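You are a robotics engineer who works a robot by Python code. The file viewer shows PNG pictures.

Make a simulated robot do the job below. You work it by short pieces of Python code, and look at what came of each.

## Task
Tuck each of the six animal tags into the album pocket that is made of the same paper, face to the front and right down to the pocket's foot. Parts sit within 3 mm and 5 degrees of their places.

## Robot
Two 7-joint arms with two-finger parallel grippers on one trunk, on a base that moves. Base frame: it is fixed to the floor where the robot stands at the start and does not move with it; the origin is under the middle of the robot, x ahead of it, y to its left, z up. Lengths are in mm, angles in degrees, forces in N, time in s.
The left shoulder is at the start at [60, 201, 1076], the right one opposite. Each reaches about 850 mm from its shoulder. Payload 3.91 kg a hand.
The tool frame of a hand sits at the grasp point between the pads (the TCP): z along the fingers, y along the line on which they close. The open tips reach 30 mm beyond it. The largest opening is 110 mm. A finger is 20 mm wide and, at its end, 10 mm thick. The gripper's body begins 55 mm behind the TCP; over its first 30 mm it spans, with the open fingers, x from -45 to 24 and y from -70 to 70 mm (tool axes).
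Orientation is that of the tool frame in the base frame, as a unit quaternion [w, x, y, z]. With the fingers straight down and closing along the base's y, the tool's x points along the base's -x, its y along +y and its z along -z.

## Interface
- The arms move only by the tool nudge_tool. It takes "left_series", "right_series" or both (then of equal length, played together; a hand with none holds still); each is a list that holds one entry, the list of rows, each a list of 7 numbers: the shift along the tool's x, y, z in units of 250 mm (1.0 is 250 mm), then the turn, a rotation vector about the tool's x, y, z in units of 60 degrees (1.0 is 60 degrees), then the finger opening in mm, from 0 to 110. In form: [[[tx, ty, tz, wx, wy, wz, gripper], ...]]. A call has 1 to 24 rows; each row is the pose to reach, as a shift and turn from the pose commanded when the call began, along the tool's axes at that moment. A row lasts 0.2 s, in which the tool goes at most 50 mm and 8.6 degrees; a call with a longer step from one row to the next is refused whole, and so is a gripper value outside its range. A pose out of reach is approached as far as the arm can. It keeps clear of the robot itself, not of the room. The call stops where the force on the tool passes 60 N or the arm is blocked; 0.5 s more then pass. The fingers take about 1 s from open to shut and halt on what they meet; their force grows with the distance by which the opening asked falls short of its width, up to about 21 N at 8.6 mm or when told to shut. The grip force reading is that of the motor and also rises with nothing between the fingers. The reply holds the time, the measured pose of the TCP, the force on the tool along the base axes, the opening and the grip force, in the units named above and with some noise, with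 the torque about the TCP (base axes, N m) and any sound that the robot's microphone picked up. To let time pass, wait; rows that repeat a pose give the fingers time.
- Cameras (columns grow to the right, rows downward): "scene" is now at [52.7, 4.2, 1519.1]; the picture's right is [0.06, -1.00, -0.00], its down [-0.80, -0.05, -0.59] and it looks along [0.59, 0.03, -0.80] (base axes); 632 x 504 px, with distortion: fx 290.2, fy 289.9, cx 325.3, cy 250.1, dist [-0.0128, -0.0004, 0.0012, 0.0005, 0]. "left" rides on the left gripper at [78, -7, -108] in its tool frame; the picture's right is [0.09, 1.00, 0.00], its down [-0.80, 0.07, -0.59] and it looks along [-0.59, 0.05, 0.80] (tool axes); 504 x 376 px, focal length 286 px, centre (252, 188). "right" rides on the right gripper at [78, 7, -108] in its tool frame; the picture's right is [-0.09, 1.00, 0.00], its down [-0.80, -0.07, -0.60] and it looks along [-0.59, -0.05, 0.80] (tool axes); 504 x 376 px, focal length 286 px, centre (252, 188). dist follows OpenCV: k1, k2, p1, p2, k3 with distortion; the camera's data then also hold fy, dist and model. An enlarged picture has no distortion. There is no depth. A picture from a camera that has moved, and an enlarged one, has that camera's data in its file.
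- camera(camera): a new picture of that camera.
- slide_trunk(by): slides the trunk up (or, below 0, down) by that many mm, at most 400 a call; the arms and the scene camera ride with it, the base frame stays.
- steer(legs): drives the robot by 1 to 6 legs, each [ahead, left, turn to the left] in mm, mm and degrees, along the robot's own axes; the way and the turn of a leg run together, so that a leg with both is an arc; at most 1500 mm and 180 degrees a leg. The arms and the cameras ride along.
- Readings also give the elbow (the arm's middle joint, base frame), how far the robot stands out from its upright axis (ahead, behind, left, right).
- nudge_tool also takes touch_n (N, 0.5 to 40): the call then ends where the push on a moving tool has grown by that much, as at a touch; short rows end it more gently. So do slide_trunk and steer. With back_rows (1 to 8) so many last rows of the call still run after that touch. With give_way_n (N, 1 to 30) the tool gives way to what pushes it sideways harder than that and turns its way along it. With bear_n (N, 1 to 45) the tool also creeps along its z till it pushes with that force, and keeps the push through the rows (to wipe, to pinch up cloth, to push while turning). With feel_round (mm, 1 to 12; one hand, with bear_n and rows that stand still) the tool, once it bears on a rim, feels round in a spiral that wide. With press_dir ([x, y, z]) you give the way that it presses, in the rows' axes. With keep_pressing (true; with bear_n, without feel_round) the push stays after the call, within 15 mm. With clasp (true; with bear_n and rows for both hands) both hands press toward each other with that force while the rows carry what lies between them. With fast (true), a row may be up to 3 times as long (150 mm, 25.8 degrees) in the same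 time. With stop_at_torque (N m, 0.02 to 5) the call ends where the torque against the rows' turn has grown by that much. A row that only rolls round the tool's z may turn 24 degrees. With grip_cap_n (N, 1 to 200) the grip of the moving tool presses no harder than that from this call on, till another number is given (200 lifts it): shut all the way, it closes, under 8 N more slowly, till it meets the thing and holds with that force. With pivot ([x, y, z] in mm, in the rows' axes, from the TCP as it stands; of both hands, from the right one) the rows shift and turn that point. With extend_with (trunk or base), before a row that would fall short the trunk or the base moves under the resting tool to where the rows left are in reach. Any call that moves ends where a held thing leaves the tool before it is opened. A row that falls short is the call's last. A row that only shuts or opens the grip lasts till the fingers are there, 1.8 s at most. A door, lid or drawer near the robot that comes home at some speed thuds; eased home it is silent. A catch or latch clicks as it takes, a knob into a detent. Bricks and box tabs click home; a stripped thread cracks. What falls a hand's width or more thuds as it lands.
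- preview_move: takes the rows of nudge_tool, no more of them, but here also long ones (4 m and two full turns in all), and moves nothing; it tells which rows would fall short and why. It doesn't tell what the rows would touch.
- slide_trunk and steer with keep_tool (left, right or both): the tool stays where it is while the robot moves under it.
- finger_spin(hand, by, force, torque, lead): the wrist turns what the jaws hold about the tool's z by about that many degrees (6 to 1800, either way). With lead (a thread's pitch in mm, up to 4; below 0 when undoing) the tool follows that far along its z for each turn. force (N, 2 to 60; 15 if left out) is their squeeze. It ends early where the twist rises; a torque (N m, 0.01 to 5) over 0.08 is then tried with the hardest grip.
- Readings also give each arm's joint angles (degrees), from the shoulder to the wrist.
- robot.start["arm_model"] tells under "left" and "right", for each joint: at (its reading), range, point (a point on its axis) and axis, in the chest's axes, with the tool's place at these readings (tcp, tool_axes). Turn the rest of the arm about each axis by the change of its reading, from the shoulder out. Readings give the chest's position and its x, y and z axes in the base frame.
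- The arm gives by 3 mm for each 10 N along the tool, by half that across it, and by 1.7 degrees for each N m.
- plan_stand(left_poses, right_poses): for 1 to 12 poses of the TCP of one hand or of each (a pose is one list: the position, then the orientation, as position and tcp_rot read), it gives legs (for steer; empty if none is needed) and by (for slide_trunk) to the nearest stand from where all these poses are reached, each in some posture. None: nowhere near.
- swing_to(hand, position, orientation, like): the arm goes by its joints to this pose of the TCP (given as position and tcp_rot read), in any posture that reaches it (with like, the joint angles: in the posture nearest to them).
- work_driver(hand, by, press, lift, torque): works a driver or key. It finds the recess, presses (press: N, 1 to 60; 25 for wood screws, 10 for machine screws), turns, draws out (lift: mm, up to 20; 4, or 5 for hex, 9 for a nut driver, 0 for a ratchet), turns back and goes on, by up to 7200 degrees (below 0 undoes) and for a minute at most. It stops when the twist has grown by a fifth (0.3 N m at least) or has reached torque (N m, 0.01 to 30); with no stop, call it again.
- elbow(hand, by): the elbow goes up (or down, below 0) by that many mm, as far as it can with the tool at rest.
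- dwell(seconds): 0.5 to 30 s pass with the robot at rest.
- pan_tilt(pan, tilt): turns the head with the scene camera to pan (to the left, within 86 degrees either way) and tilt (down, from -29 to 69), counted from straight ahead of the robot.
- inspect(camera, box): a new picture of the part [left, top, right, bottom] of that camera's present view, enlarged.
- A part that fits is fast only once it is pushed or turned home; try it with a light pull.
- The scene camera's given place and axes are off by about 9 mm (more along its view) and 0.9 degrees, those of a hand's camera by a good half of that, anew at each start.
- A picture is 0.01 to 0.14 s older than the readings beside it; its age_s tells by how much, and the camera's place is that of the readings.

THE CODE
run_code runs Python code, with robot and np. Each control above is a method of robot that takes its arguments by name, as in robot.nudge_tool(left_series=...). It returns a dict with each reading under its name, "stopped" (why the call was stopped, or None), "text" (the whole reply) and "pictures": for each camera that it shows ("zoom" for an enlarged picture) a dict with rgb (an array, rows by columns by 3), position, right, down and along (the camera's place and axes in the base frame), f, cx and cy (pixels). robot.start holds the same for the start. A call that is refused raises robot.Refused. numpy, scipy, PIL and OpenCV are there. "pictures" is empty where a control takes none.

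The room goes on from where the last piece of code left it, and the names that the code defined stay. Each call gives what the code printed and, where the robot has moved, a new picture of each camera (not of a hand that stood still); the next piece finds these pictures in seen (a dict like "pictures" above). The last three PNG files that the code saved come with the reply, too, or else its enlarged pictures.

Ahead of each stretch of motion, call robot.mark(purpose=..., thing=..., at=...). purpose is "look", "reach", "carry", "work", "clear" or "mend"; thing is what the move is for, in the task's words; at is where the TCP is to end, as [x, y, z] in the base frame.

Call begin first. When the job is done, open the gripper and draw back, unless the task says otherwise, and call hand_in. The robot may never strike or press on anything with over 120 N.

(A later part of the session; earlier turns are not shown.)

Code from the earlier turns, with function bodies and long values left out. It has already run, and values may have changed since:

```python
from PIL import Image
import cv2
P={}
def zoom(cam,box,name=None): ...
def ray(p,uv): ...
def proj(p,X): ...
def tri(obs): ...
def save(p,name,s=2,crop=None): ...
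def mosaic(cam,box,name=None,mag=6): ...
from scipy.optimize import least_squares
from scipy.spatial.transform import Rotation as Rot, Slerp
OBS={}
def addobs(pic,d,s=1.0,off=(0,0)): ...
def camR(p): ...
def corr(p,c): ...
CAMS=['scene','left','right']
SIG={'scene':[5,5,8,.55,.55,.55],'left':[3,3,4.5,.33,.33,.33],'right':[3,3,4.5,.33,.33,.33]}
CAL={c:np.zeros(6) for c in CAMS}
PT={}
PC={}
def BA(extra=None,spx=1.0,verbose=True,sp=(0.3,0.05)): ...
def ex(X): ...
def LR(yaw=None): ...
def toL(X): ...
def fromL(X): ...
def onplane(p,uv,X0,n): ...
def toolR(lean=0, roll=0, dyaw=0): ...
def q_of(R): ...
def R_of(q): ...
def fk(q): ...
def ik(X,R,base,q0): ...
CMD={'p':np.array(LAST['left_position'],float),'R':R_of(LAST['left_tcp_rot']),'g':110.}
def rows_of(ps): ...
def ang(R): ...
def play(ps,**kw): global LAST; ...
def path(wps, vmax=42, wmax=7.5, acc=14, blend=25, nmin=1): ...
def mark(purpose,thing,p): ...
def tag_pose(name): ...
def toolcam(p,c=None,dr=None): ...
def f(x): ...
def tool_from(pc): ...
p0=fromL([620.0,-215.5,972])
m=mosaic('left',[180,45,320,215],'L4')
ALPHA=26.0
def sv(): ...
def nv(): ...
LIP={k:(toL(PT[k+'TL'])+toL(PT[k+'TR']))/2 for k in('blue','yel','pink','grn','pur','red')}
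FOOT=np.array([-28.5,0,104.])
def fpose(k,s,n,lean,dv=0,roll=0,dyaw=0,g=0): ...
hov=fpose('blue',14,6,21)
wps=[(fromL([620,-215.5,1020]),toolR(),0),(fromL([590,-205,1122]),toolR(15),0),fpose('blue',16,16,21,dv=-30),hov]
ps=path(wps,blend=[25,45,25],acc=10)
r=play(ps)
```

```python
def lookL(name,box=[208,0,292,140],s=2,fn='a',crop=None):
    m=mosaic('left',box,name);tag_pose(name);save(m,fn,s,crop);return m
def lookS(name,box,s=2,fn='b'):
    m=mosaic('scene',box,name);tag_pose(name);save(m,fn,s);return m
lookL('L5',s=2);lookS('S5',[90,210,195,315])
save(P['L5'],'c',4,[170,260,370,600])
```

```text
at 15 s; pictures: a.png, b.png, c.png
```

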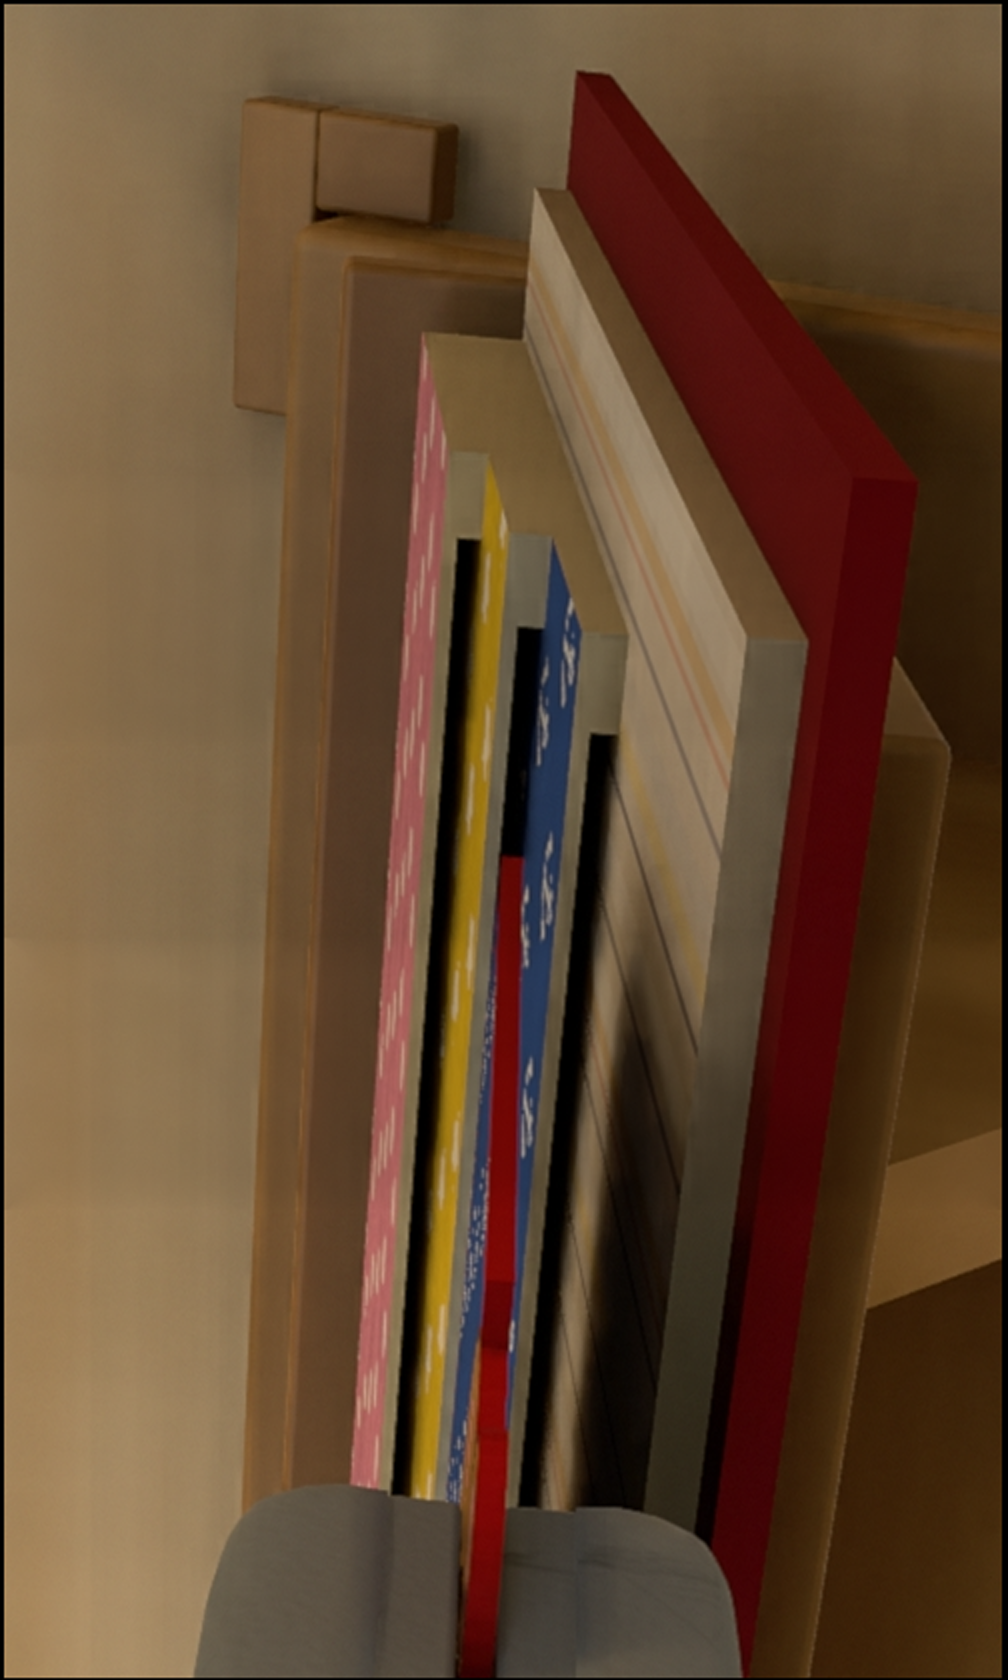

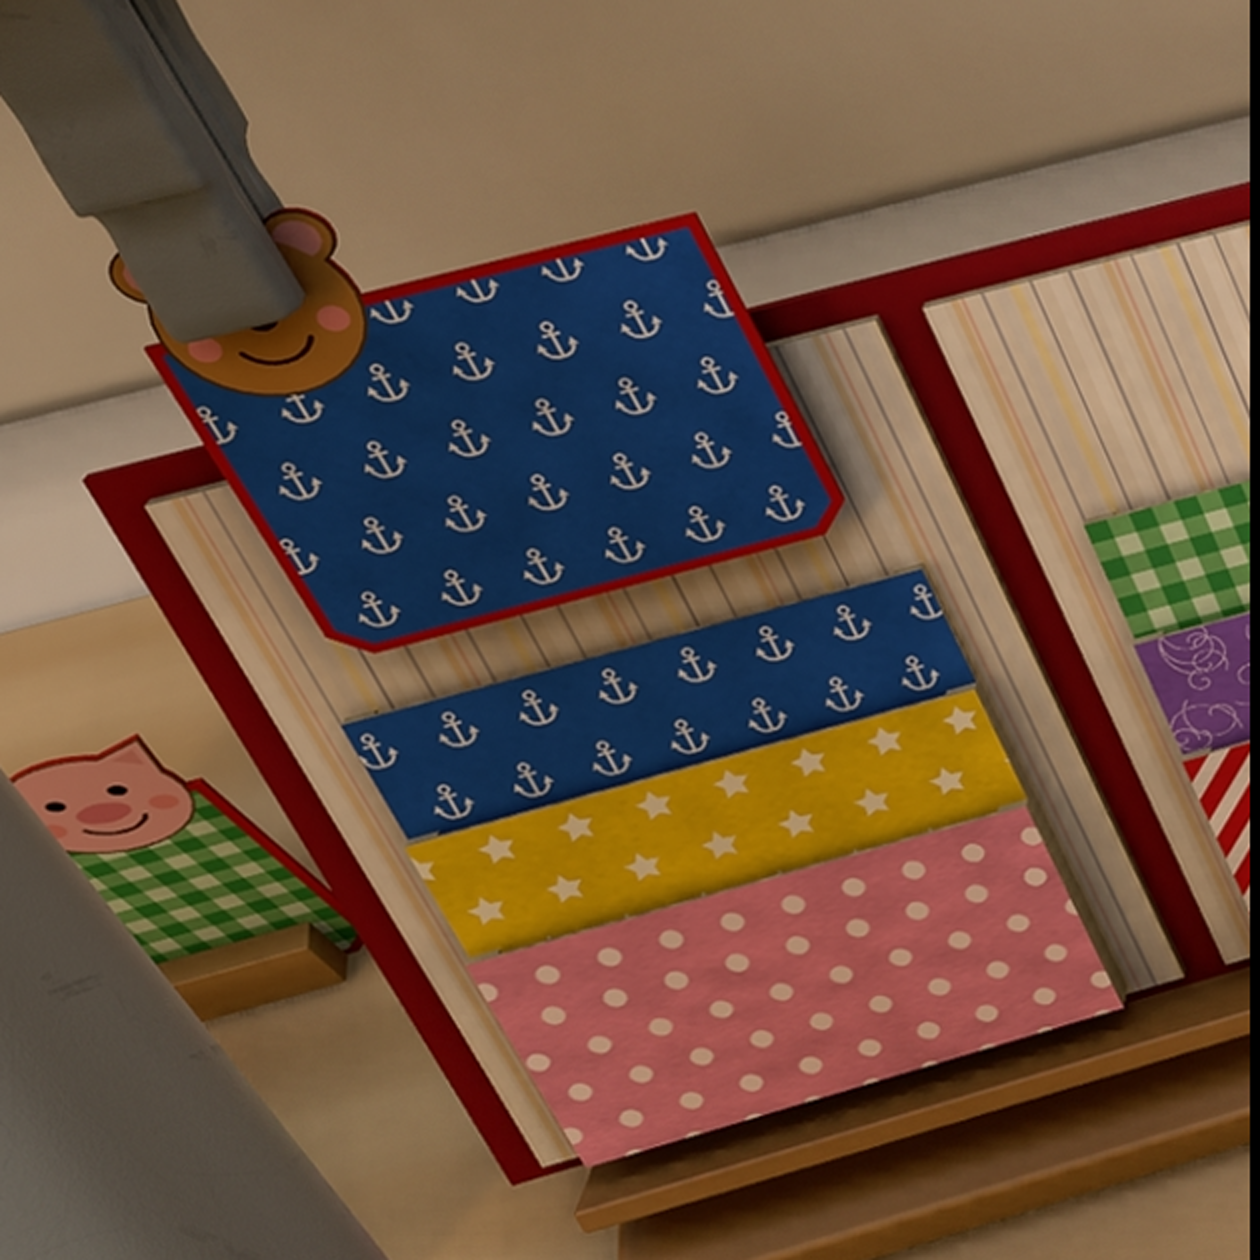

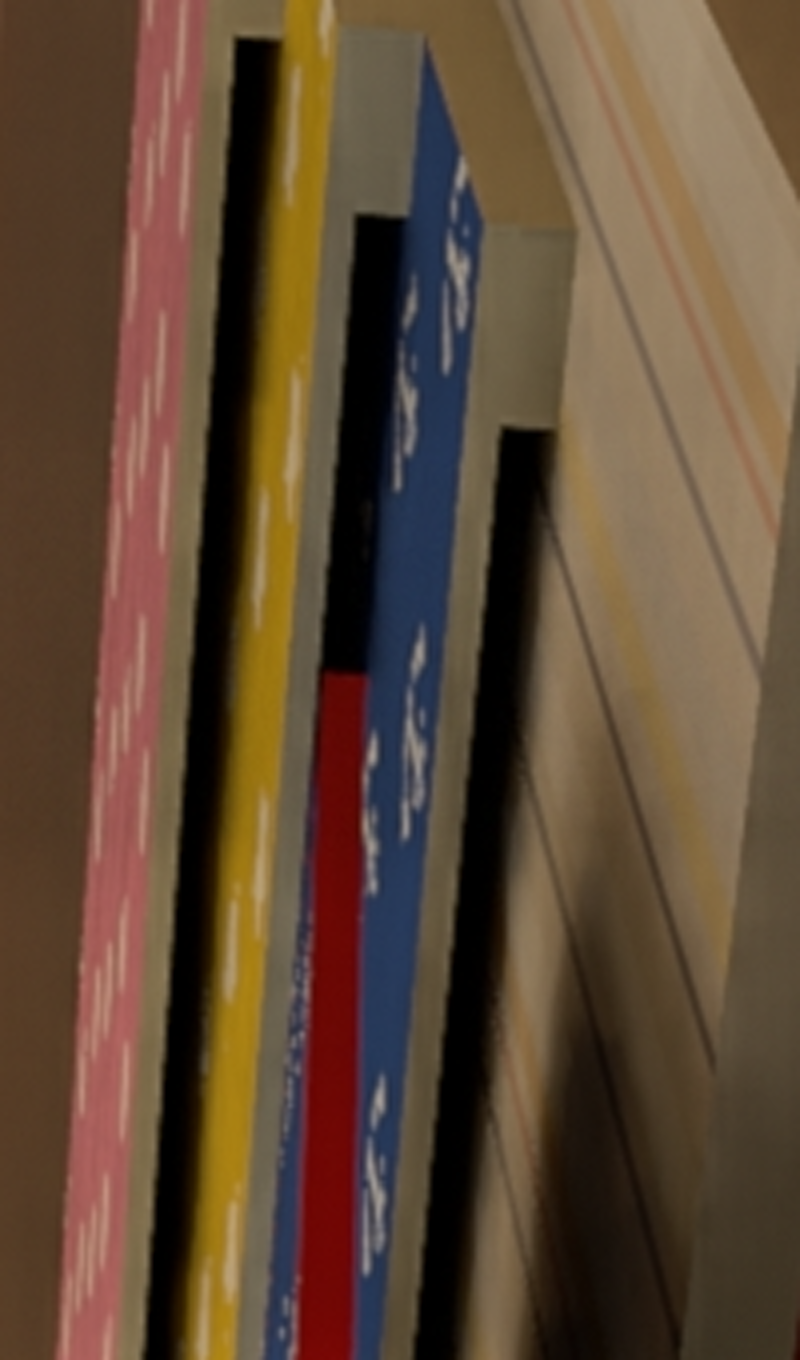

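```python
addobs('L5',dict(covBL=(577,71),covTLf=(852,478),covTL=(917,482),pgLBL=(535,188),pgLTL=(747,637),pgLTLb=(808,641),pinkBL=(423,332),pinkBLb=(524,339),pinkTL=(446,450),pinkTLb=(488,453),
 yelTL=(508,532),yelTLb=(552,536),blueTL=(581,632),blueTLb=(628,636),pinkSL=(457,538),yelSL=(517,627),blueSL=(591,733)),s=2)
addobs('S5',dict(covTL=(85,476),covBL=(513,1186),pgLTL=(147,507),pgLBL=(542,1167),pgLTR=(876,319),pgRTL=(924,307),pgLBR=(1181,978),pgRBL=(1226,964),blueTL=(342,726),blueTR=(922,571),yelTL=(407,843),yelTR=(974,689),pinkTL=(467,962),pinkTR=(1024,806),pinkBL=(582,1167),pinkBR=(1120,1009),grnTL=(1085,523),purTL=(1134,645),redTL=(1183,762),pigEL=(55,807),pigER=(117,790),pigTR=(202,779)),s=2)
addobs('L3',dict(rabTL=(183,356),rabCL=(403,232),rabCR=(500,693),covTR=(562,448),covTRf=(462,457),bearCL=(1007,288),boardBR=(1478,831)))
SH0=dict(c=71,hw=55,h=54,st=28,d=3,seam=6,pl=1.2,pi=4.5,po=137,pb=-1.5,pt=163,co=145.5,cb=-5,ct=171,pd=3,cd=3)
POCK={'pink':(1,0),'yel':(1,1),'blue':(1,2),'red':(-1,0),'pur':(-1,1),'grn':(-1,2)}
def amodel(S):
    # album axes: (n back, v left, s up the page); page surface at 0
    M={}
    for k,(sg,i) in POCK.items():
        c=sg*S['c'];s=S['h']+i*S['st'];n=-(3-i)*S['d']
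        for e,q in(('L',1),('R',-1)):
            M[k+'T'+e]=(n,c+q*S['hw'],s);M[k+'T'+e+'b']=(n+S['d'],c+q*S['hw'],s);M[k+'S'+e]=(n+S['pl'],c+q*(S['hw']-S['seam']),s);M[k+'S'+e+'b']=(n+S['d'],c+q*(S['hw']-S['seam']),s)
            if i==0:M[k+'B'+e]=(n,c+q*S['hw'],0);M[k+'B'+e+'b']=(0,c+q*S['hw'],0)
    for nm,v in(('pgL%sL',S['po']),('pgL%sR',S['pi']),('pgR%sL',-S['pi']),('pgR%sR',-S['po'])):
        M[nm%'B']=(0,v,S['pb']);M[nm%'T']=(0,v,S['pt']);M[nm%'T'+'b']=(S['pd'],v,S['pt'])
    for e,q in(('L',1),('R',-1)):
        M['covB'+e]=(S['pd'],q*S['co'],S['cb']);M['covT'+e+'f']=(S['pd'],q*S['co'],S['ct']);M['covT'+e]=(S['pd']+S['cd'],q*S['co'],S['ct'])
    return {k:np.array(v,float) for k,v in M.items()}
def aR(a): return LR()@Rot.from_euler('ZYX',a[3:6],degrees=True).as_matrix()
AP=np.array([526,-11.5,900,0,26,0.]);SH=dict(SH0)
def BA2(sp=(0.5,0.1)):
    global AP,SH,AMOD
    pics=list(OBS);cnt={};am=amodel(SH)
    for pc in pics:
        for k in OBS[pc]:cnt.setdefault(k,[]).append(pc)
    names=[k for k in cnt if len(cnt[k])>1 and k not in am]
    X0=np.array([PT[k] if k in PT else tri([(pc,OBS[pc][k]) for pc in cnt[k]])[0] for k in names]);n=len(pics);ns=len(SH)
    ob={pc:[k for k in OBS[pc] if k in am or k in names] for pc in pics}
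    def un(x):
        a=x[18+6*n:24+6*n];S=dict(zip(SH,x[24+6*n:24+6*n+ns]));X=dict(zip(names,x[24+6*n+ns:].reshape(-1,3)))
        R=aR(a);o=fromL(a[:3]);X.update({k:o+R@v for k,v in amodel(S).items()})
        return dict(zip(CAMS,x[:18].reshape(3,6))),dict(zip(pics,x[18:18+6*n].reshape(n,6))),a,S,X
    def res(x,det=False):
        C,D,a,S,X=un(x);r=[];dd={}
        for pc in pics:
            e=proj(corr(P[pc],C[P[pc]['cam']]+D[pc]),[X[k] for k in ob[pc]])-[OBS[pc][k] for k in ob[pc]];dd[pc]=e
            r+= [e.ravel()/0.7,D[pc]/np.repeat(sp,3)]
        r+=[C[c]/SIG[c] for c in CAMS]+[ex(X),np.array([S[k]-SH0[k] for k in S])/5]
        return dd if det else np.concatenate(r)
    x0=np.concatenate([np.concatenate([CAL[c] for c in CAMS]),np.zeros(6*n),AP,list(SH.values()),X0.ravel()])
    s=least_squares(res,x0,loss='soft_l1',f_scale=2,x_scale='jac',max_nfev=25)
    C,D,AP,SH,X=un(s.x);CAL.update(C);PT.update(X);AMOD=amodel(SH)
    for pc in pics:PC[pc]=corr(P[pc],C[P[pc]['cam']]+D[pc])
    print(C,AP,{k:round(float(v),2) for k,v in SH.items()})
    for pc,e in res(s.x,True).items():print(pc,'rms %.2f'%np.sqrt((e**2).mean()),D[pc],[(k,v.round(1)) for k,v in zip(ob[pc],e) if np.abs(v).max()>2])
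BA2()
def tmodel(W,H,ch,t):
    # tag axes like the album's; origin at the middle of the foot, on the back face
    M={}
    for e,q in(('L',1),('R',-1)):
        for sfx,n in(('',-t),('b',0)):
            M['T'+e+sfx]=np.array((n,q*W/2,H));M['C'+e+sfx]=np.array((n,q*W/2,ch));M['F'+e+sfx]=np.array((n,q*(W/2-ch),0))
    return M
def px(v,s=2): return (np.array(v,float)+.5)/s-.5
TO={'L5':dict(CL=(502,856),CLb=(524,857),TL=(485,1280),TLb=(513,1282)),'S5':dict(TL=(145,349),TRb=(696,212),CL=(328,636),FL=(374,653),FR=(826,534),CRb=(845,499))}
def f(x):
    M=tmodel(*x[6:]);R=aR(AP)@Rot.from_euler('YZX',x[3:6],degrees=True).as_matrix();o=fromL(AP[:3])+aR(AP)@x[:3]
    return np.concatenate([proj(PC[pc],o+R@M[k])-px(v) for pc in TO for k,v in TO[pc].items()]+[[(x[6]-np.linalg.norm(PT['rabTL']-PT['rabTR']))/.2]])
s=least_squares(f,[-8,71,124,-5,0,0,95.7,73,6,1.3]);print(s.x,s.fun)
p,R=tool_from(PC['L5']);print('tool',toL(p),ang(R))
M=tmodel(*s.x[6:]);Rt=aR(AP)@Rot.from_euler('YZX',s.x[3:6],degrees=True).as_matrix();o=fromL(AP[:3])+aR(AP)@s.x[:3]
for k in M:print(k,R.T@(o+Rt@M[k]-p))
```

```text
{'scene': array([ 6.17,  4.01, -8.62,  0.82, -0.08, -0.01]), 'left': array([ 2.52,  6.42, -2.79, -0.43, -0.06, -0.3 ]), 'right': array([-4.6 , -1.89, 10.66, -0.04,  0.1 , -0.04])} [525.72 -11.65 900.14   0.03  25.3    0.04] {'c': 71.0, 'hw': 54.94, 'h': 54.28, 'st': 27.84, 'd': 2.95, 'seam': 5.91, 'pl': 1.03, 'pi': 4.61, 'po': 137.47, 'pb': -1.83, 'pt': 163.16, 'co': 145.98, 'cb': -5.25, 'ct': 170.19, 'pd': 2.45, 'cd': 2.96}
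S0 rms 0.57 [ 0.17 -0.26  0.21  0.02 -0.01  0.02] [('pigER', array([-2.1, -0.6]))]
L0 rms 0.87 [-0.04 -0.03  0.01 -0.01  0.03  0.12] [('rabEL', array([0.3, 2.4])), ('rabER', array([-0.1,  2.1])), ('pinkTL', array([ 0.2, -2.6])), ('purTL', array([-2.2, -1.5]))]
R0 rms 0.90 [-0.08  0.   -0.02  0.    0.01 -0.  ] [('pinkTR', array([ 4.6, -1.8]))]
S1 rms 0.77 [-0.2   0.22 -0.12  0.    0.01 -0.01] [('pinkBL', array([3. , 0.2])), ('covTL', array([ 2.8, -2.3]))]
L1 rms 0.61 [-0.24 -0.05  0.19  0.01 -0.06  0.02] [('bearCR', array([-0.3, -2. ]))]
L2 rms 0.54 [ 0.05 -0.18 -0.2  -0.1  -0.   -0.15] []
S2 rms 0.38 [ 0.01  0.08 -0.02 -0.02  0.   -0.  ] []
L5 rms 1.28 [ 1.69 -0.13 -0.26  0.07  0.1  -0.28] [('covBL', array([-4.4, -1. ])), ('pgLTL', array([3.7, 0.3]))]
S5 rms 0.78 [ 0.01 -0.1  -0.01  0.    0.   -0.02] [('pinkBL', array([2.1, 0.1]))]
L3 rms 0.66 [ 0.31 -0.19 -0.11 -0.03 -0.05 -0.  ] []
[ -7.36  69.73 125.21  -4.    -0.52  -0.06  96.12  71.97   5.87   1.24] [ 0.29 -0.17 -0.22  0.48 -0.1  -0.32  0.1   0.14 -0.31 -0.34  0.3   0.04 -0.73  0.46  0.07 -0.17  0.26  0.13  0.29  0.06 -0.42]
tool [ 609.91   86.31 1112.38] [ 0.17 21.41 -0.27]
TL [20.01 -0.69 30.82]
CL [20.36 -0.56 96.91]
FL [ 14.52  -0.62 102.81]
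TLb [20.    0.55 30.81]
CLb [20.34  0.68 96.91]
FLb [ 14.5    0.62 102.81]
TR [-76.11  -1.79  31.32]
CR [-75.76  -1.66  97.42]
FR [-69.86  -1.58 103.26]
TRb [-76.12  -0.55  31.32]
CRb [-75.77  -0.42  97.41]
FRb [-69.87  -0.34 103.26]
at 15 s; pictures: none, as the robot has not moved
```

```python
from scipy.ndimage import map_coordinates,gaussian_filter
# shape from the close view alone
pk=dict(OBS['L5'])
keys=['st','d','seam','pl','pd','cd','po','co','pb','cb','pt','ct']
def f(x):
    S=dict(SH);S.update(zip(keys,x[6:]));M=amodel(S);pc=corr(PC['L5'],x[:6])
    return np.concatenate([(proj(pc,fromL(AP[:3])+aR(AP)@M[k])-v)/.4 for k,v in pk.items()]+[x[:6]/[2,2,1,.4,.4,.4],(x[6:]-[SH[k] for k in keys])/np.array([.2,1,1,1,1,1,.3,.3,.5,.5,.5,.5])])
s=least_squares(f,np.concatenate([np.zeros(6),[SH[k] for k in keys]]));print(s.x[:6],dict(zip(keys,s.x[6:].round(2))),np.abs(s.fun).max())
SH.update(zip(keys,s.x[6:]));AMOD=amodel(SH);PC['L5']=corr(PC['L5'],s.x[:6])
def smooth(p):
    if 'sm' not in p:p['sm']=gaussian_filter(p['rgb'].astype(np.float32),(0.8,0.8,0))
    return p['sm']
def profile(p,uv,nr,ts):
    im=smooth(p);pts=uv[:,None,:]+ts[None,:,None]*nr[:,None,:]
    return np.stack([map_coordinates(im[...,c],[pts[...,1],pts[...,0]],order=1,mode='nearest') for c in range(3)],-1)
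def findedge(p,a,b,rng_=3,step=6,wgt=None):
    a=np.array(a,float);b=np.array(b,float);L=np.linalg.norm(b-a);n=max(3,int(L/step));uv=a+np.linspace(0,1,n)[:,None]*(b-a)
    nr=np.tile(np.array([(b-a)[1],-(b-a)[0]])/L,(n,1));ts=np.arange(-rng_-1,rng_+1.01,.25)
    pr=profile(p,uv,nr,ts);g=pr[:,8:]-pr[:,:-8];g=np.linalg.norm(g,axis=-1) if wgt is None else g@np.array(wgt)
    i=g.argmax(1);ok=(i>0)&(i<g.shape[1]-1)
    return (uv+ts[4:-4][i][:,None]*nr)[ok]
def fitline(q):
    vx,vy,x0,y0=cv2.fitLine(q.astype(np.float32),cv2.DIST_HUBER,0.3,.001,.001).ravel();return lambda y:x0+(y-y0)*vx/vy
tc=toolcam(P['L5'])
for nm,a,b,z in(('blue slot',(590,760),(521,1480),118),('pink slot',(456,560),(392,1480),174),('yel slot',(516,640),(503,840),146),('page top back',(807,660),(697,1510),65),('tag foot',(490,1000),(468,1290),102.8)):
    q=findedge(P['L5'],px(a),px(b));l=fitline(q);X=[onplane(tc,(l(y),y),[0,0,z],np.array([0,0,1.])) for y in(q[0,1],q[-1,1])]
    print(nm,X,np.degrees((X[1][1]-X[0][1])/(X[0][0]-X[1][0])),np.std(q[:,0]-l(q[:,1])))
p,R=tool_from(PC['L5']);print('tool',toL(p),ang(R))
p,R=tool_from(corr(P['L5'],CAL['left']));print('tool by readings',toL(p),ang(R))
save(P['L5'],'a',4,[200,420,300,760])
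```

```text
[ 1.21  0.11  0.05  0.02 -0.32  0.07] {'st': np.float64(28.01), 'd': np.float64(3.01), 'seam': np.float64(5.91), 'pl': np.float64(1.19), 'pd': np.float64(3.01), 'cd': np.float64(2.97), 'po': np.float64(137.42), 'co': np.float64(145.84), 'pb': np.float64(-1.44), 'cb': np.float64(-5.2), 'pt': np.float64(163.24), 'ct': np.float64(170.03)} 1.9047727710176332
blue slot [array([ 21.17,   4.58, 118.  ]), array([-28.04,   4.76, 118.  ])] 0.21280291319212027 0.26370177198551703
pink slot [array([ 21.43,  -4.99, 174.  ]), array([-54.12,  -4.73, 174.  ])] 0.1902524906881125 0.25280210284712024
yel slot [array([ 21.99,  -0.2 , 146.  ]), array([  8.6 ,  -0.12, 146.  ])] 0.36042171924654537 0.22123976399652037
page top back [array([39.08, 12.8 , 65.  ]), array([-5.25, 12.92, 65.  ])] 0.1551002571651774 0.2433908602426195
tag foot [array([ 10.2 ,  -0.47, 102.8 ]), array([ -8.44,  -0.7 , 102.8 ])] -0.7083903545460003 1.898286883146867
tool [ 610.36   86.28 1112.22] [-0.09 21.62 -0.37]
tool by readings [ 608.16   85.77 1113.01] [-0.13 21.31 -0.44]
at 15 s; pictures: a.png
```

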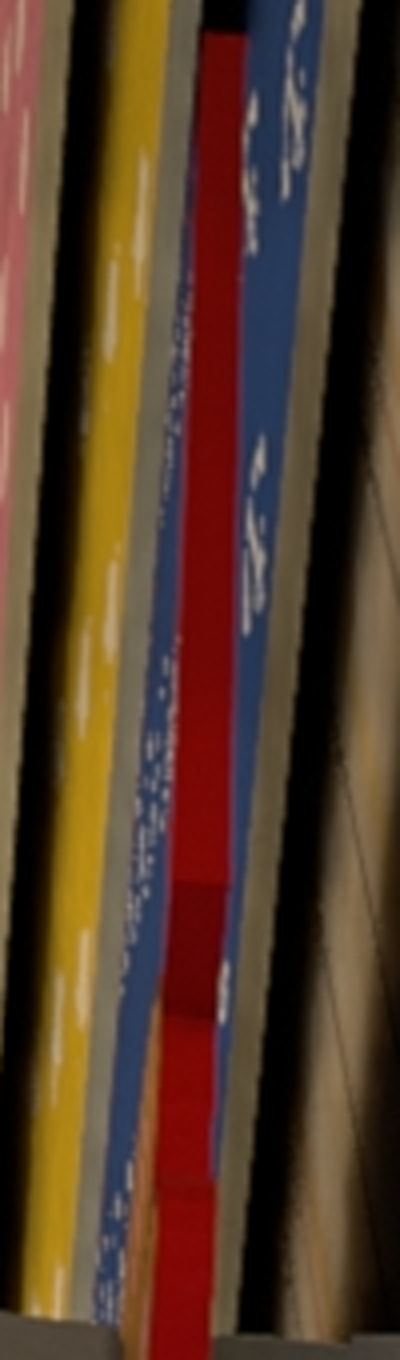

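```python
TM=tmodel(96,72,6,1.2)
OA=fromL(AP[:3]);RA=aR(AP)
def eul(a): return Rot.from_euler('YZX',a,degrees=True).as_matrix()
RTT=np.array([[0,1,0],[1,0,0],[0,0,-1.]])  # tag axes in the tool
def shrink(a,b,m0,m1):
    d=(b-a)/np.linalg.norm(b-a);return a+m0*d,b-m1*d
def hand_edges(k):
    sg,i=POCK[k];ks=[q for q in POCK if POCK[q][0]==sg];M=AMOD;E=[]
    for j,q in enumerate(ks):
        if j<=i:
            E+=[(M[q+'SL'],M[q+'SR']),(M[q+'SL'],M[q+'SLb']),(M[q+'TL'],M[q+'TR'])]
        else: E+=[(M[q+'TL'],M[q+'TL']+[0,-6,0])]
        if j<2:E+=[(M[q+'TLb'],M[q+'SLb'])]
        E+=[(M[q+'TL'],M[ks[j-1]+'TLb'] if j else M[q+'BL'])]
    E+=[(M[ks[0]+'BL'],M[ks[0]+'BLb'])]
    pg='pgL' if sg>0 else 'pgR'
    E+=[(M[pg+'TLb'],M[pg+'BL']+[3,0,0]),(M[pg+'TLb'],M[pg+'TLb']+[0,-12,0]),(M[pg+'BL'],M[pg+'BL']+[0,-10,0])]
    return E
def samples(E,step=1.0):
    X=[];D=[]
    for a,b in E:
        L=np.linalg.norm(b-a);n=int(np.clip(L/step,8,60));t=np.linspace(min(.25,1/L),1-min(.25,1/L),n)
        X.append(a+t[:,None]*(b-a));D.append(np.tile((b-a)/L,(n,1)))
    return np.concatenate(X),np.concatenate(D)
def normals(fn,X,D):
    uv=fn(X);d=fn(X+.1*D)-uv;d/=np.linalg.norm(d,axis=1)[:,None];return uv,np.stack([d[:,1],-d[:,0]],1)
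def grads(p,uv,nr,rg):
    ts=np.arange(-rg-1,rg+1.01,.25);pr=profile(p,uv,nr,ts);return ts[4:-4],np.linalg.norm(pr[:,8:]-pr[:,:-8],axis=-1)
def coarse(p,uv,nr,rg):
    ts,g=grads(p,uv,nr,rg*1.5);g=np.minimum(g,50);best=(-1,None)
    for dx in range(-rg,rg+1):
        for dy in range(-rg,rg+1):
            i=np.round((nr@[dx,dy]-ts[0])*4).astype(int);sc=g[np.arange(len(i)),i].sum()
            if sc>best[0]:best=(sc,np.array([dx,dy]))
    return best[1]
def snap(p,uv,nr,rg):
    ts,g=grads(p,uv,nr,rg);i=g.argmax(1);ok=(i>0)&(i<len(ts)-1)&(g.max(1)>9);return uv+ts[i][:,None]*nr,ok
def redness(im): return im[...,0]/(im.sum(-1)+20)
def measure(k,hn,sn,held,show=True,occl=None):
    # x: tool pose in album (shift 3, turn 3 about the foot), tag in tool (3, 3)
    ph=P[hn];tc=toolcam(ph);psn=corr(P[sn],CAL['scene'])
    p0,R0=tool_from(corr(ph,CAL['left']));p0=RA.T@(p0-OA);R0=RA.T@R0;f0=np.array([held[0],.6,held[1]])
    def tool(x):
        R=Rot.from_rotvec(np.radians(x[3:6])).as_matrix()@R0;return p0+R0@f0+x[:3]-R@f0,R
    def tagT(x): return f0+x[6:9],RTT@eul(x[9:12])
    def fa(x):
        p,R=tool(x);return lambda X:proj(tc,(X-p)@R)
    def ft(x):
        o,Rt=tagT(x);return lambda X:proj(tc,o+X@Rt.T)
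    def fs(x):
        p,R=tool(x);o,Rt=tagT(x);return lambda X:proj(psn,OA+(p+(o+X@Rt.T)@R.T)@RA.T)
    T=TM;hv=-held[0];lip=AMOD[k+'TL'][2]
    Es=[(T['TL']-[0,0,12],T['CL']),(T['TRb']-[0,0,12],T['CRb']),(T['FL'],T['FR']),(T['CL'],T['FL']),(np.array([0,hv-24,72.]),T['TRb'])]
    if hv<15:Es.append((T['TLb'],np.array([0,hv+28,72.])))
    sets=[(ph,fa,*samples(hand_edges(k)),28),(ph,ft,*samples([(T['TLb']-[0,0,15],T['CLb']),(T['CL'],T['CLb']),(T['CL']+[0,0,45],T['CL'])]),10),(P[sn],fs,*samples(Es,2),12)]
    x=np.zeros(12)
    for it in range(4):
        data=[]
        hull=cv2.convexHull(ft(x)(np.array(list(T.values())+[[0,hv+15,92],[-1.2,hv+15,92]])).astype(np.float32))
        for j,(p,fn,X,D,rg) in enumerate(sets):
            uv,nr=normals(fn(x),X,D);H,W=p['rgb'].shape[:2];ok=(uv[:,0]>8)&(uv[:,1]>8)&(uv[:,0]<W-8)&(uv[:,1]<H-8)
            if j<2:ok&=uv[:,1]<proj(tc,[10,0,30])[1]-25
            if j==0:ok&=np.array([cv2.pointPolygonTest(hull,(float(a),float(b)),True)<-4 for a,b in uv])
            else:
                pp,R=tool(x);o,Rt=tagT(x);ok&=(pp+(o+X@Rt.T)@R.T)[:,2]>lip+(2.5 if j==2 else 0)
            X,uv,nr=X[ok],uv[ok],nr[ok]
            if it==0:uv=uv+coarse(p,uv,nr,rg)
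            q,ok=snap(p,uv,nr,3 if it<2 else 2);data.append((fn,X[ok],q[ok],nr[ok]))
        def res(x):
            o,Rt=tagT(x)
            return np.concatenate([((fn(x)(X)-q)*nr).sum(1)/1.0 for fn,X,q,nr in data]+[x[:6]/[3,3,3,.3,.4,.4],x[6:]/[3,3,3,3,.05,2],[((o+Rt@[0,hv,78])[1]-.6)/.1]])
        x=least_squares(res,x,loss='soft_l1').x
    p,R=tool(x);o,Rt=tagT(x);F=p+R@o;RF=R@Rt;ref=(AMOD[k+'TLb']+AMOD[k+'TRb'])/2
    out=dict(F=F,RF=RF,p=p,R=R,o=o,Rt=Rt,ref=ref,k=k)
    print('n pts',[len(d[1]) for d in data],'rms',[round(float(np.std(((fn(x)(X)-q)*nr).sum(1))),2) for fn,X,q,nr in data],'tool corr',x[:6],'tag in tool',o,x[9:])
    print('FOOT vs mouth wall (n,v,s)',F-ref,'tilt,yaw,roll',Rot.from_matrix(RF).as_euler('YZX',degrees=True),'L',F+RF@T['FLb']-ref,'R',F+RF@T['FRb']-ref)
    if show:
        a=cv2.resize(ph['rgb'],None,fx=1.5,fy=1.5,interpolation=cv2.INTER_CUBIC);a0=a.copy();b=cv2.resize(P[sn]['rgb'],None,fx=1.5,fy=1.5,interpolation=cv2.INTER_CUBIC)
        for (fn,X,q,nr),im in zip(data,(a,a,b)):
            for u in (fn(x)(X)+.5)*1.5-.5:cv2.circle(im,(int(round(u[0])),int(round(u[1]))),1,(0,255,255),-1)
        y0=int(np.clip((fa(x)(AMOD[k+'TL'])[1]-230)*1.5,0,a.shape[0]-b.shape[0]))
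        Image.fromarray(np.concatenate([a0[y0:y0+b.shape[0],270:520],a[y0:y0+b.shape[0],270:520],b],1)).save('a.png')
    return out
ms=measure('blue','L5','S5',(-27.7,103))
```

```text
n pts [190, 86, 129] rms [0.77, 0.52, 0.35] tool corr [ 1.4   1.1  -8.56  1.46  0.71 -0.04] tag in tool [-27.88   0.59  94.19] [-0.1   0.01 -1.07]
FOOT vs mouth wall (n,v,s) [-7.83 -1.16 15.06] tilt,yaw,roll [-3.38 -0.28 -0.04] L [-7.62 40.84 15.05] R [ -8.04 -43.16  15.08]
at 15 s; pictures: a.png
```

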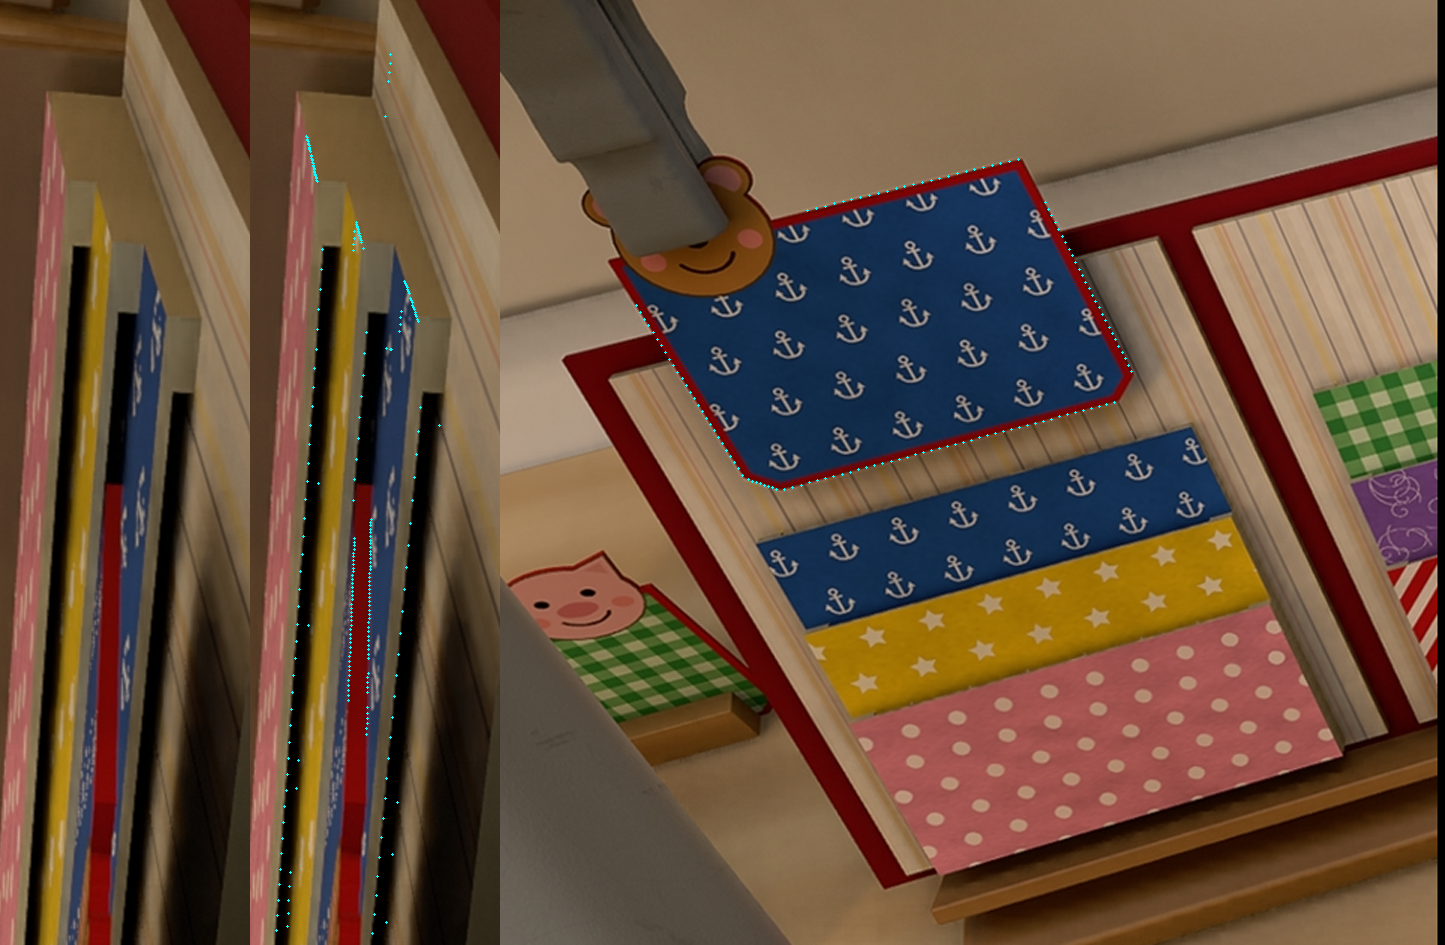

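```python
def region_shift(val,uin,uout,rg):
    best=(-1e9,None)
    for dx in range(-rg,rg+1):
        dy=np.arange(-rg,rg+1)
        g=lambda u:map_coordinates(val,[u[None,:,1]+dy[:,None],u[None,:,0]+dx+0*dy[:,None]],order=1,mode='nearest').mean(1)
        sc=g(uin)-g(uout)
        if sc.max()>best[0]:best=(sc.max(),np.array([dx,dy[sc.argmax()]]))
    return best[1]
def slot_shift(p,fn,k):
    sg,i=POCK[k];ks=[q for q in POCK if POCK[q][0]==sg][:i+1]
    I=np.array([AMOD[q+'SL']+[a,-b,0] for q in ks for a in(.2,.5,.9) for b in(.2,.6,1.2,2,3)])
    O=np.array([AMOD[q+'SL']+d for q in ks for d in [[a,b,0] for a in(-.8,-.3,.3,.9,1.4) for b in(.2,.8,2)]+[[a,-b,0] for a in(-.2,-.7) for b in(.3,1,2,3,4)]])
    return region_shift(-np.minimum(smooth(p).min(-1),55),fn(I),fn(O),36)
def tag_shift(p,fn):
    I=np.array([TM['CL']+[a,0,b] for a in(.15,.6,1.05) for b in(.7,2,5,9)])
    O=np.array([TM['CL']+[a,0,-b] for a in(.15,.6,1.05) for b in(.7,2,5)]+[TM['CL']+[a,0,b] for a in(-.25,-.5,1.4,1.7) for b in(.7,3,6)])
    return region_shift(redness(smooth(p)),fn(I),fn(O),24)
def measure(k,hn,sn,held,show=True,sh0=None):
    ph=P[hn];tc=toolcam(ph);psn=corr(P[sn],CAL['scene'])
    p0,R0=tool_from(corr(ph,CAL['left']));p0=RA.T@(p0-OA);R0=RA.T@R0;f0=np.array([held[0],.6,held[1]])
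    def tool(x):
        R=Rot.from_rotvec(np.radians(x[3:6])).as_matrix()@R0;return p0+R0@f0+x[:3]-R@f0,R
    def tagT(x): return f0+x[6:9],RTT@eul(x[9:12])
    def fa(x):
        p,R=tool(x);return lambda X:proj(tc,(X-p)@R)
    def ft(x):
        o,Rt=tagT(x);return lambda X:proj(tc,o+X@Rt.T)
    def fs(x):
        p,R=tool(x);o,Rt=tagT(x);return lambda X:proj(psn,OA+(p+(o+X@Rt.T)@R.T)@RA.T)
    T=TM;hv=-held[0];lip=AMOD[k+'TL'][2]
    Es=[(T['TL']-[0,0,12],T['CL']),(T['TRb']-[0,0,12],T['CRb']),(T['FL'],T['FR']),(T['CL'],T['FL'])]
    if hv>-15:Es.append((np.array([0,hv-24,72.]),T['TRb']))
    if hv<15:Es.append((T['TLb'],np.array([0,hv+28,72.])))
    sets=[(ph,fa,*samples(hand_edges(k),1.5)),(ph,ft,*samples([(T['TLb']-[0,0,15],T['CLb']),(T['CL'],T['CLb']),(T['CL'],T['CLb']),(T['CL']+[0,0,45],T['CL'])],2)),(P[sn],fs,*samples(Es,2))]
    x=np.zeros(12)
    for it in range(4):
        data=[]
        hull=cv2.convexHull(ft(x)(np.array(list(T.values())+[[0,hv+15,92],[-1.2,hv+15,92]])).astype(np.float32))
        for j,(p,fn,X,D) in enumerate(sets):
            uv,nr=normals(fn(x),X,D);H,W=p['rgb'].shape[:2]
            if it==0 and j<2:
                sh=(slot_shift(p,fn(x),k) if sh0 is None else np.array(sh0)) if j==0 else tag_shift(p,fn(x));uv=uv+sh;print('shift',sh,end=' ')
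            ok=(uv[:,0]>8)&(uv[:,1]>8)&(uv[:,0]<W-8)&(uv[:,1]<H-8)
            if j<2:ok&=uv[:,1]<proj(tc,[10,0,30])[1]-25
            if j==0:ok&=np.array([cv2.pointPolygonTest(hull,(float(a),float(b)),True)<-4 for a,b in uv])
            else:
                pp,R=tool(x);o,Rt=tagT(x);ok&=(pp+(o+X@Rt.T)@R.T)[:,2]>lip+(2 if j==2 else 0)
            X,uv,nr=X[ok],uv[ok],nr[ok]
            if it==0 and j==2:uv=uv+coarse(p,uv,nr,12)
            q,ok=snap(p,uv,nr,3 if it<2 else 2);data.append((fn,X[ok],q[ok],nr[ok]))
        def res(x):
            o,Rt=tagT(x)
            e=np.concatenate([((fn(x)(X)-q)*nr).sum(1) for fn,X,q,nr in data]);e=e/np.sqrt(np.sqrt(1+(e/.7)**2))
            return np.concatenate([e/1.5,x[:6]/[3,3,2,.3,.3,.4],x[6:]/[3,3,3,3,.05,2],[((o+Rt@[0,hv,78])[1]-.6)/.1]])
        x=least_squares(res,x).x
    p,R=tool(x);o,Rt=tagT(x);F=p+R@o;RF=R@Rt;ref=(AMOD[k+'TLb']+AMOD[k+'TRb'])/2
    out=dict(F=F,RF=RF,p=p,R=R,o=o,Rt=Rt,ref=ref,k=k,cmd=dict(CMD))
    print('n pts',[len(d[1]) for d in data],'rms',[round(float(np.std(((fn(x)(X)-q)*nr).sum(1))),2) for fn,X,q,nr in data],'tool corr',x[:6],'tag in tool',o,x[9:])
    print('FOOT vs mouth wall (n,v,s)',F-ref,'tilt,yaw,roll',Rot.from_matrix(RF).as_euler('YZX',degrees=True),'L',F+RF@T['FLb']-ref,'R',F+RF@T['FRb']-ref)
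    print('true minus commanded foot (n,v,s)',F-RA.T@(CMD['p']+CMD['R']@o-OA))
    if show:
        a=cv2.resize(ph['rgb'],None,fx=1.5,fy=1.5,interpolation=cv2.INTER_CUBIC);a0=a.copy();b=cv2.resize(P[sn]['rgb'],None,fx=1.5,fy=1.5,interpolation=cv2.INTER_CUBIC)
        for (fn,X,q,nr),im in zip(data,(a,a,b)):
            for u in (fn(x)(X)+.5)*1.5-.5:cv2.circle(im,(int(round(u[0])),int(round(u[1]))),1,(0,255,255),-1)
        y0=int(np.clip((fa(x)(AMOD[k+'TL'])[1]-170)*1.5,0,a.shape[0]-b.shape[0]))
        Image.fromarray(np.concatenate([a0[y0:y0+b.shape[0],250:520],a[y0:y0+b.shape[0],250:520],b],1)).save('a.png')
    return out
ms=measure('blue','L5','S5',(-27.7,103))
```

```text
shift [-10   4] shift [ 0 -2] n pts [373, 56, 129] rms [0.49, 0.64, 0.29] tool corr [ 1.71  0.6   0.01  0.02  0.28 -0.05] tag in tool [-27.54   0.5  102.97] [ 0.04 -0.01  0.22]
FOOT vs mouth wall (n,v,s) [-7.11 -1.17 14.86] tilt,yaw,roll [-3.67 -0.21 -0.18] L [-6.95 40.83 14.75] R [ -7.27 -43.17  14.98]
true minus commanded foot (n,v,s) [ 0.8  -2.32  0.36]
at 15 s; pictures: a.png
```

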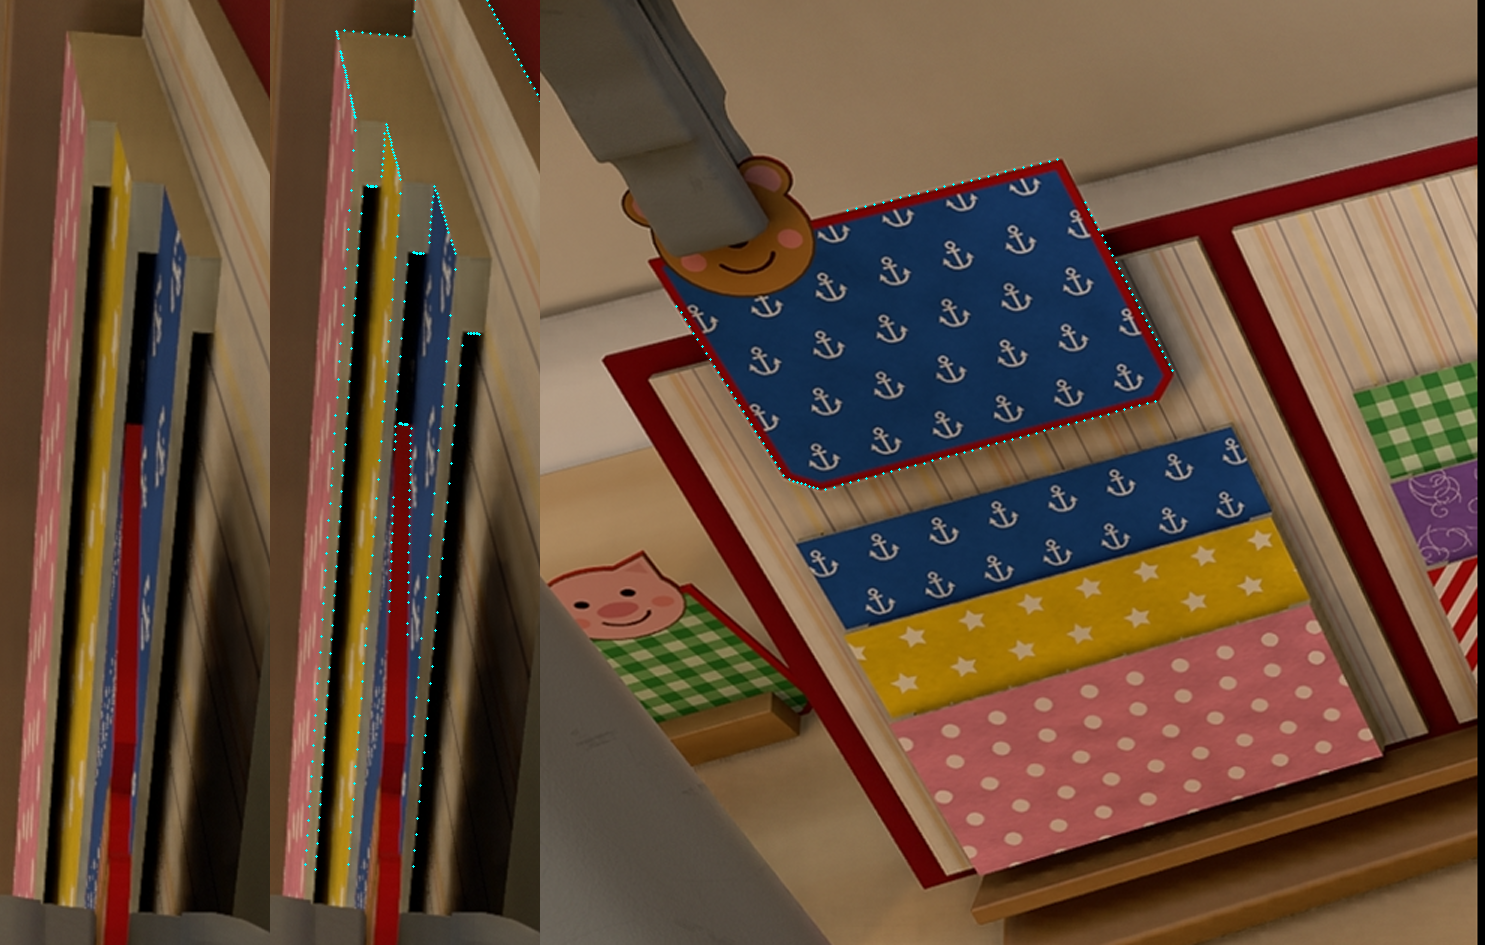

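```python
def tp(ms,n,s,tilt,v=0,g=0,yaw=0,roll=0):
    dR=RA@eul([-tilt,yaw,roll])@ms['RF'].T@RA.T;c=ms['cmd']
    R=dR@c['R'];foot=c['p']+c['R']@ms['o']+RA@(ms['ref']+[n,v,s]-ms['F'])
    return foot-R@ms['o'],R,g
def hold(n=2): return [(CMD['p'],CMD['R'],CMD['g'])]*n
ps=path([tp(ms,-1.5,7,3.7),tp(ms,0.6,3.5,3.7)],vmax=5,acc=3,blend=2)
r=play(ps+[ps[-1]]*2)
```

```text
t 16.6 cmd [ 610.32   88.84 1099.27] [ 0.22 20.96  0.26] meas [ 608.96   89.65 1100.1 ] [-0.02 21.32  0.11] F [-0.43  0.47  0.8 ] w 0.3 20.8 q [29.0, 38.1, -2.6, 52.5, -17.9, 100.2, -95.5]
{'left_mean force': [-0.36, 0.21, -0.19], 'right_mean force': [-0.1, -0.14, -0.15], "left joints allow a turn about the tool's z of": [80.0, -290.0]}
at 17 s; pictures: scene, left
```

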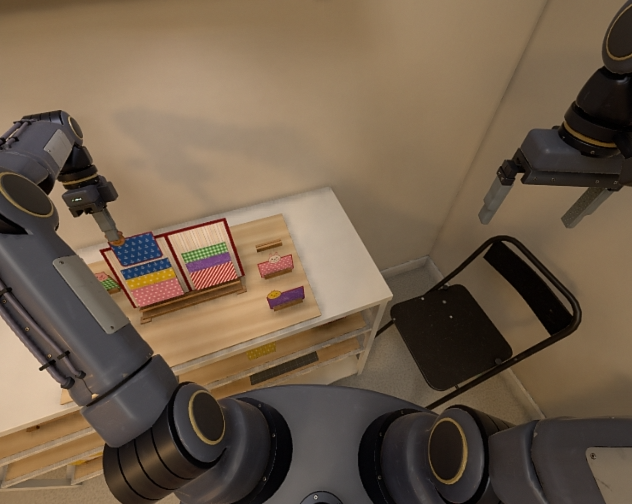

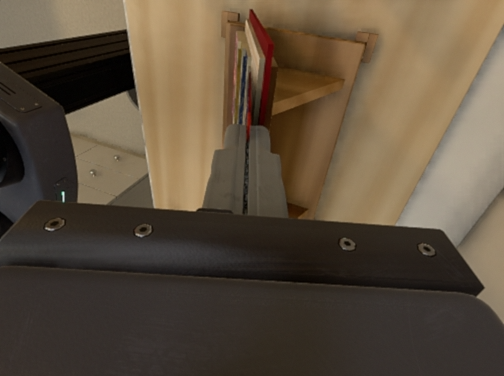

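```python
NP=[5]
def look(k,held,**kw):
    NP[0]+=1;hn,sn='L%d'%NP[0],'S%d'%NP[0]
    mosaic('left',[208,0,292,140],hn);tag_pose(hn)
    sc=robot.camera(camera='scene')['pictures']['scene'];c=proj(corr(sc,CAL['scene']),OA+RA@((AMOD[k+'TL']+AMOD[k+'TR'])/2+[0,0,28]))
    mosaic('scene',[int(c[0])-52,int(c[1])-50,int(c[0])+53,int(c[1])+45],sn)
    return measure(k,hn,sn,held,**kw)
ms=look('blue',(-27.6,103))
```

```text
shift [-11 -10] shift [-3  1] n pts [387, 63, 129] rms [0.47, 0.89, 0.36] tool corr [ 1.87 -1.25 -0.43  0.01  0.29 -0.09] tag in tool [-27.51   0.37 102.93] [ 0.16 -0.01  0.24]
FOOT vs mouth wall (n,v,s) [-0.01 -0.04  4.08] tilt,yaw,roll [-3.59 -0.03  0.28] L [-0.   41.96  4.28] R [ -0.02 -42.04   3.87]
true minus commanded foot (n,v,s) [ 0.32 -2.39  0.91]
at 17 s; pictures: a.png
```

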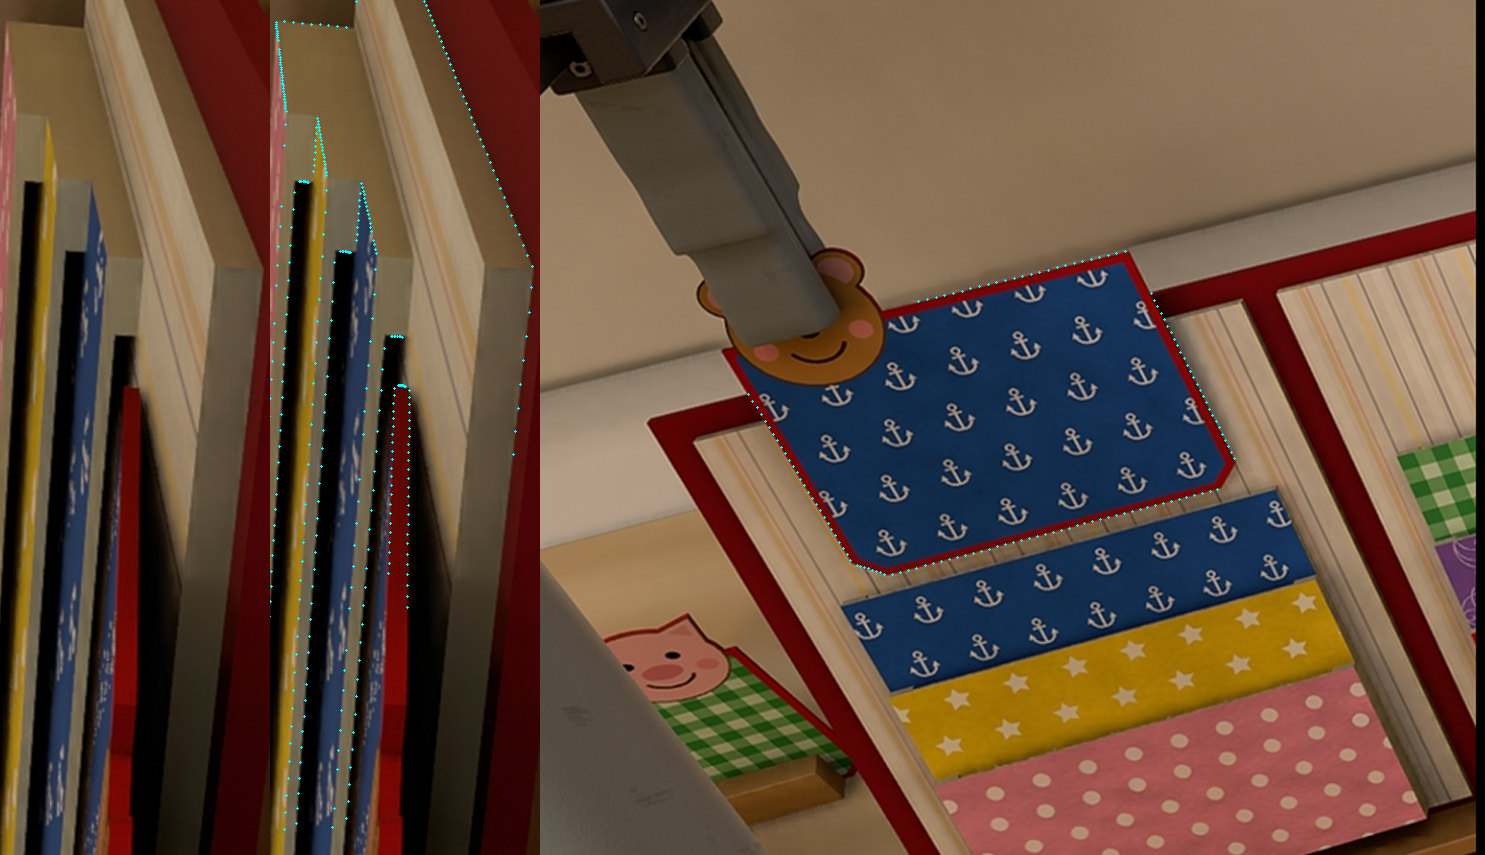

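```python
e=tp(ms,0.1,-8,2.5)
mark('carry','bear tag into the blue anchor pocket',e[0])
ps=path([tp(ms,0.3,-2,3.6),e],vmax=1.6,acc=1.6,wmax=0.5,blend=1)
r=play(ps+[ps[-1]]*2,touch_n=3)
```

```text
t 19.2 cmd [ 607.02   89.38 1087.48] [ 0.26 22.05 -0.  ] meas [ 606.59   88.71 1088.9 ] [-0.11 21.95 -0.43] F [-1.02  0.57  1.4 ] w 0.3 21.0 q [29.6, 38.7, -2.5, 53.8, -17.5, 99.3, -95.4]
{'left_mean force': [-1.08, -0.16, 1.09], 'right_mean force': [-0.19, -0.01, -0.15], "left joints allow a turn about the tool's z of": [80.0, -290.0]}
at 19 s; pictures: scene, left
```

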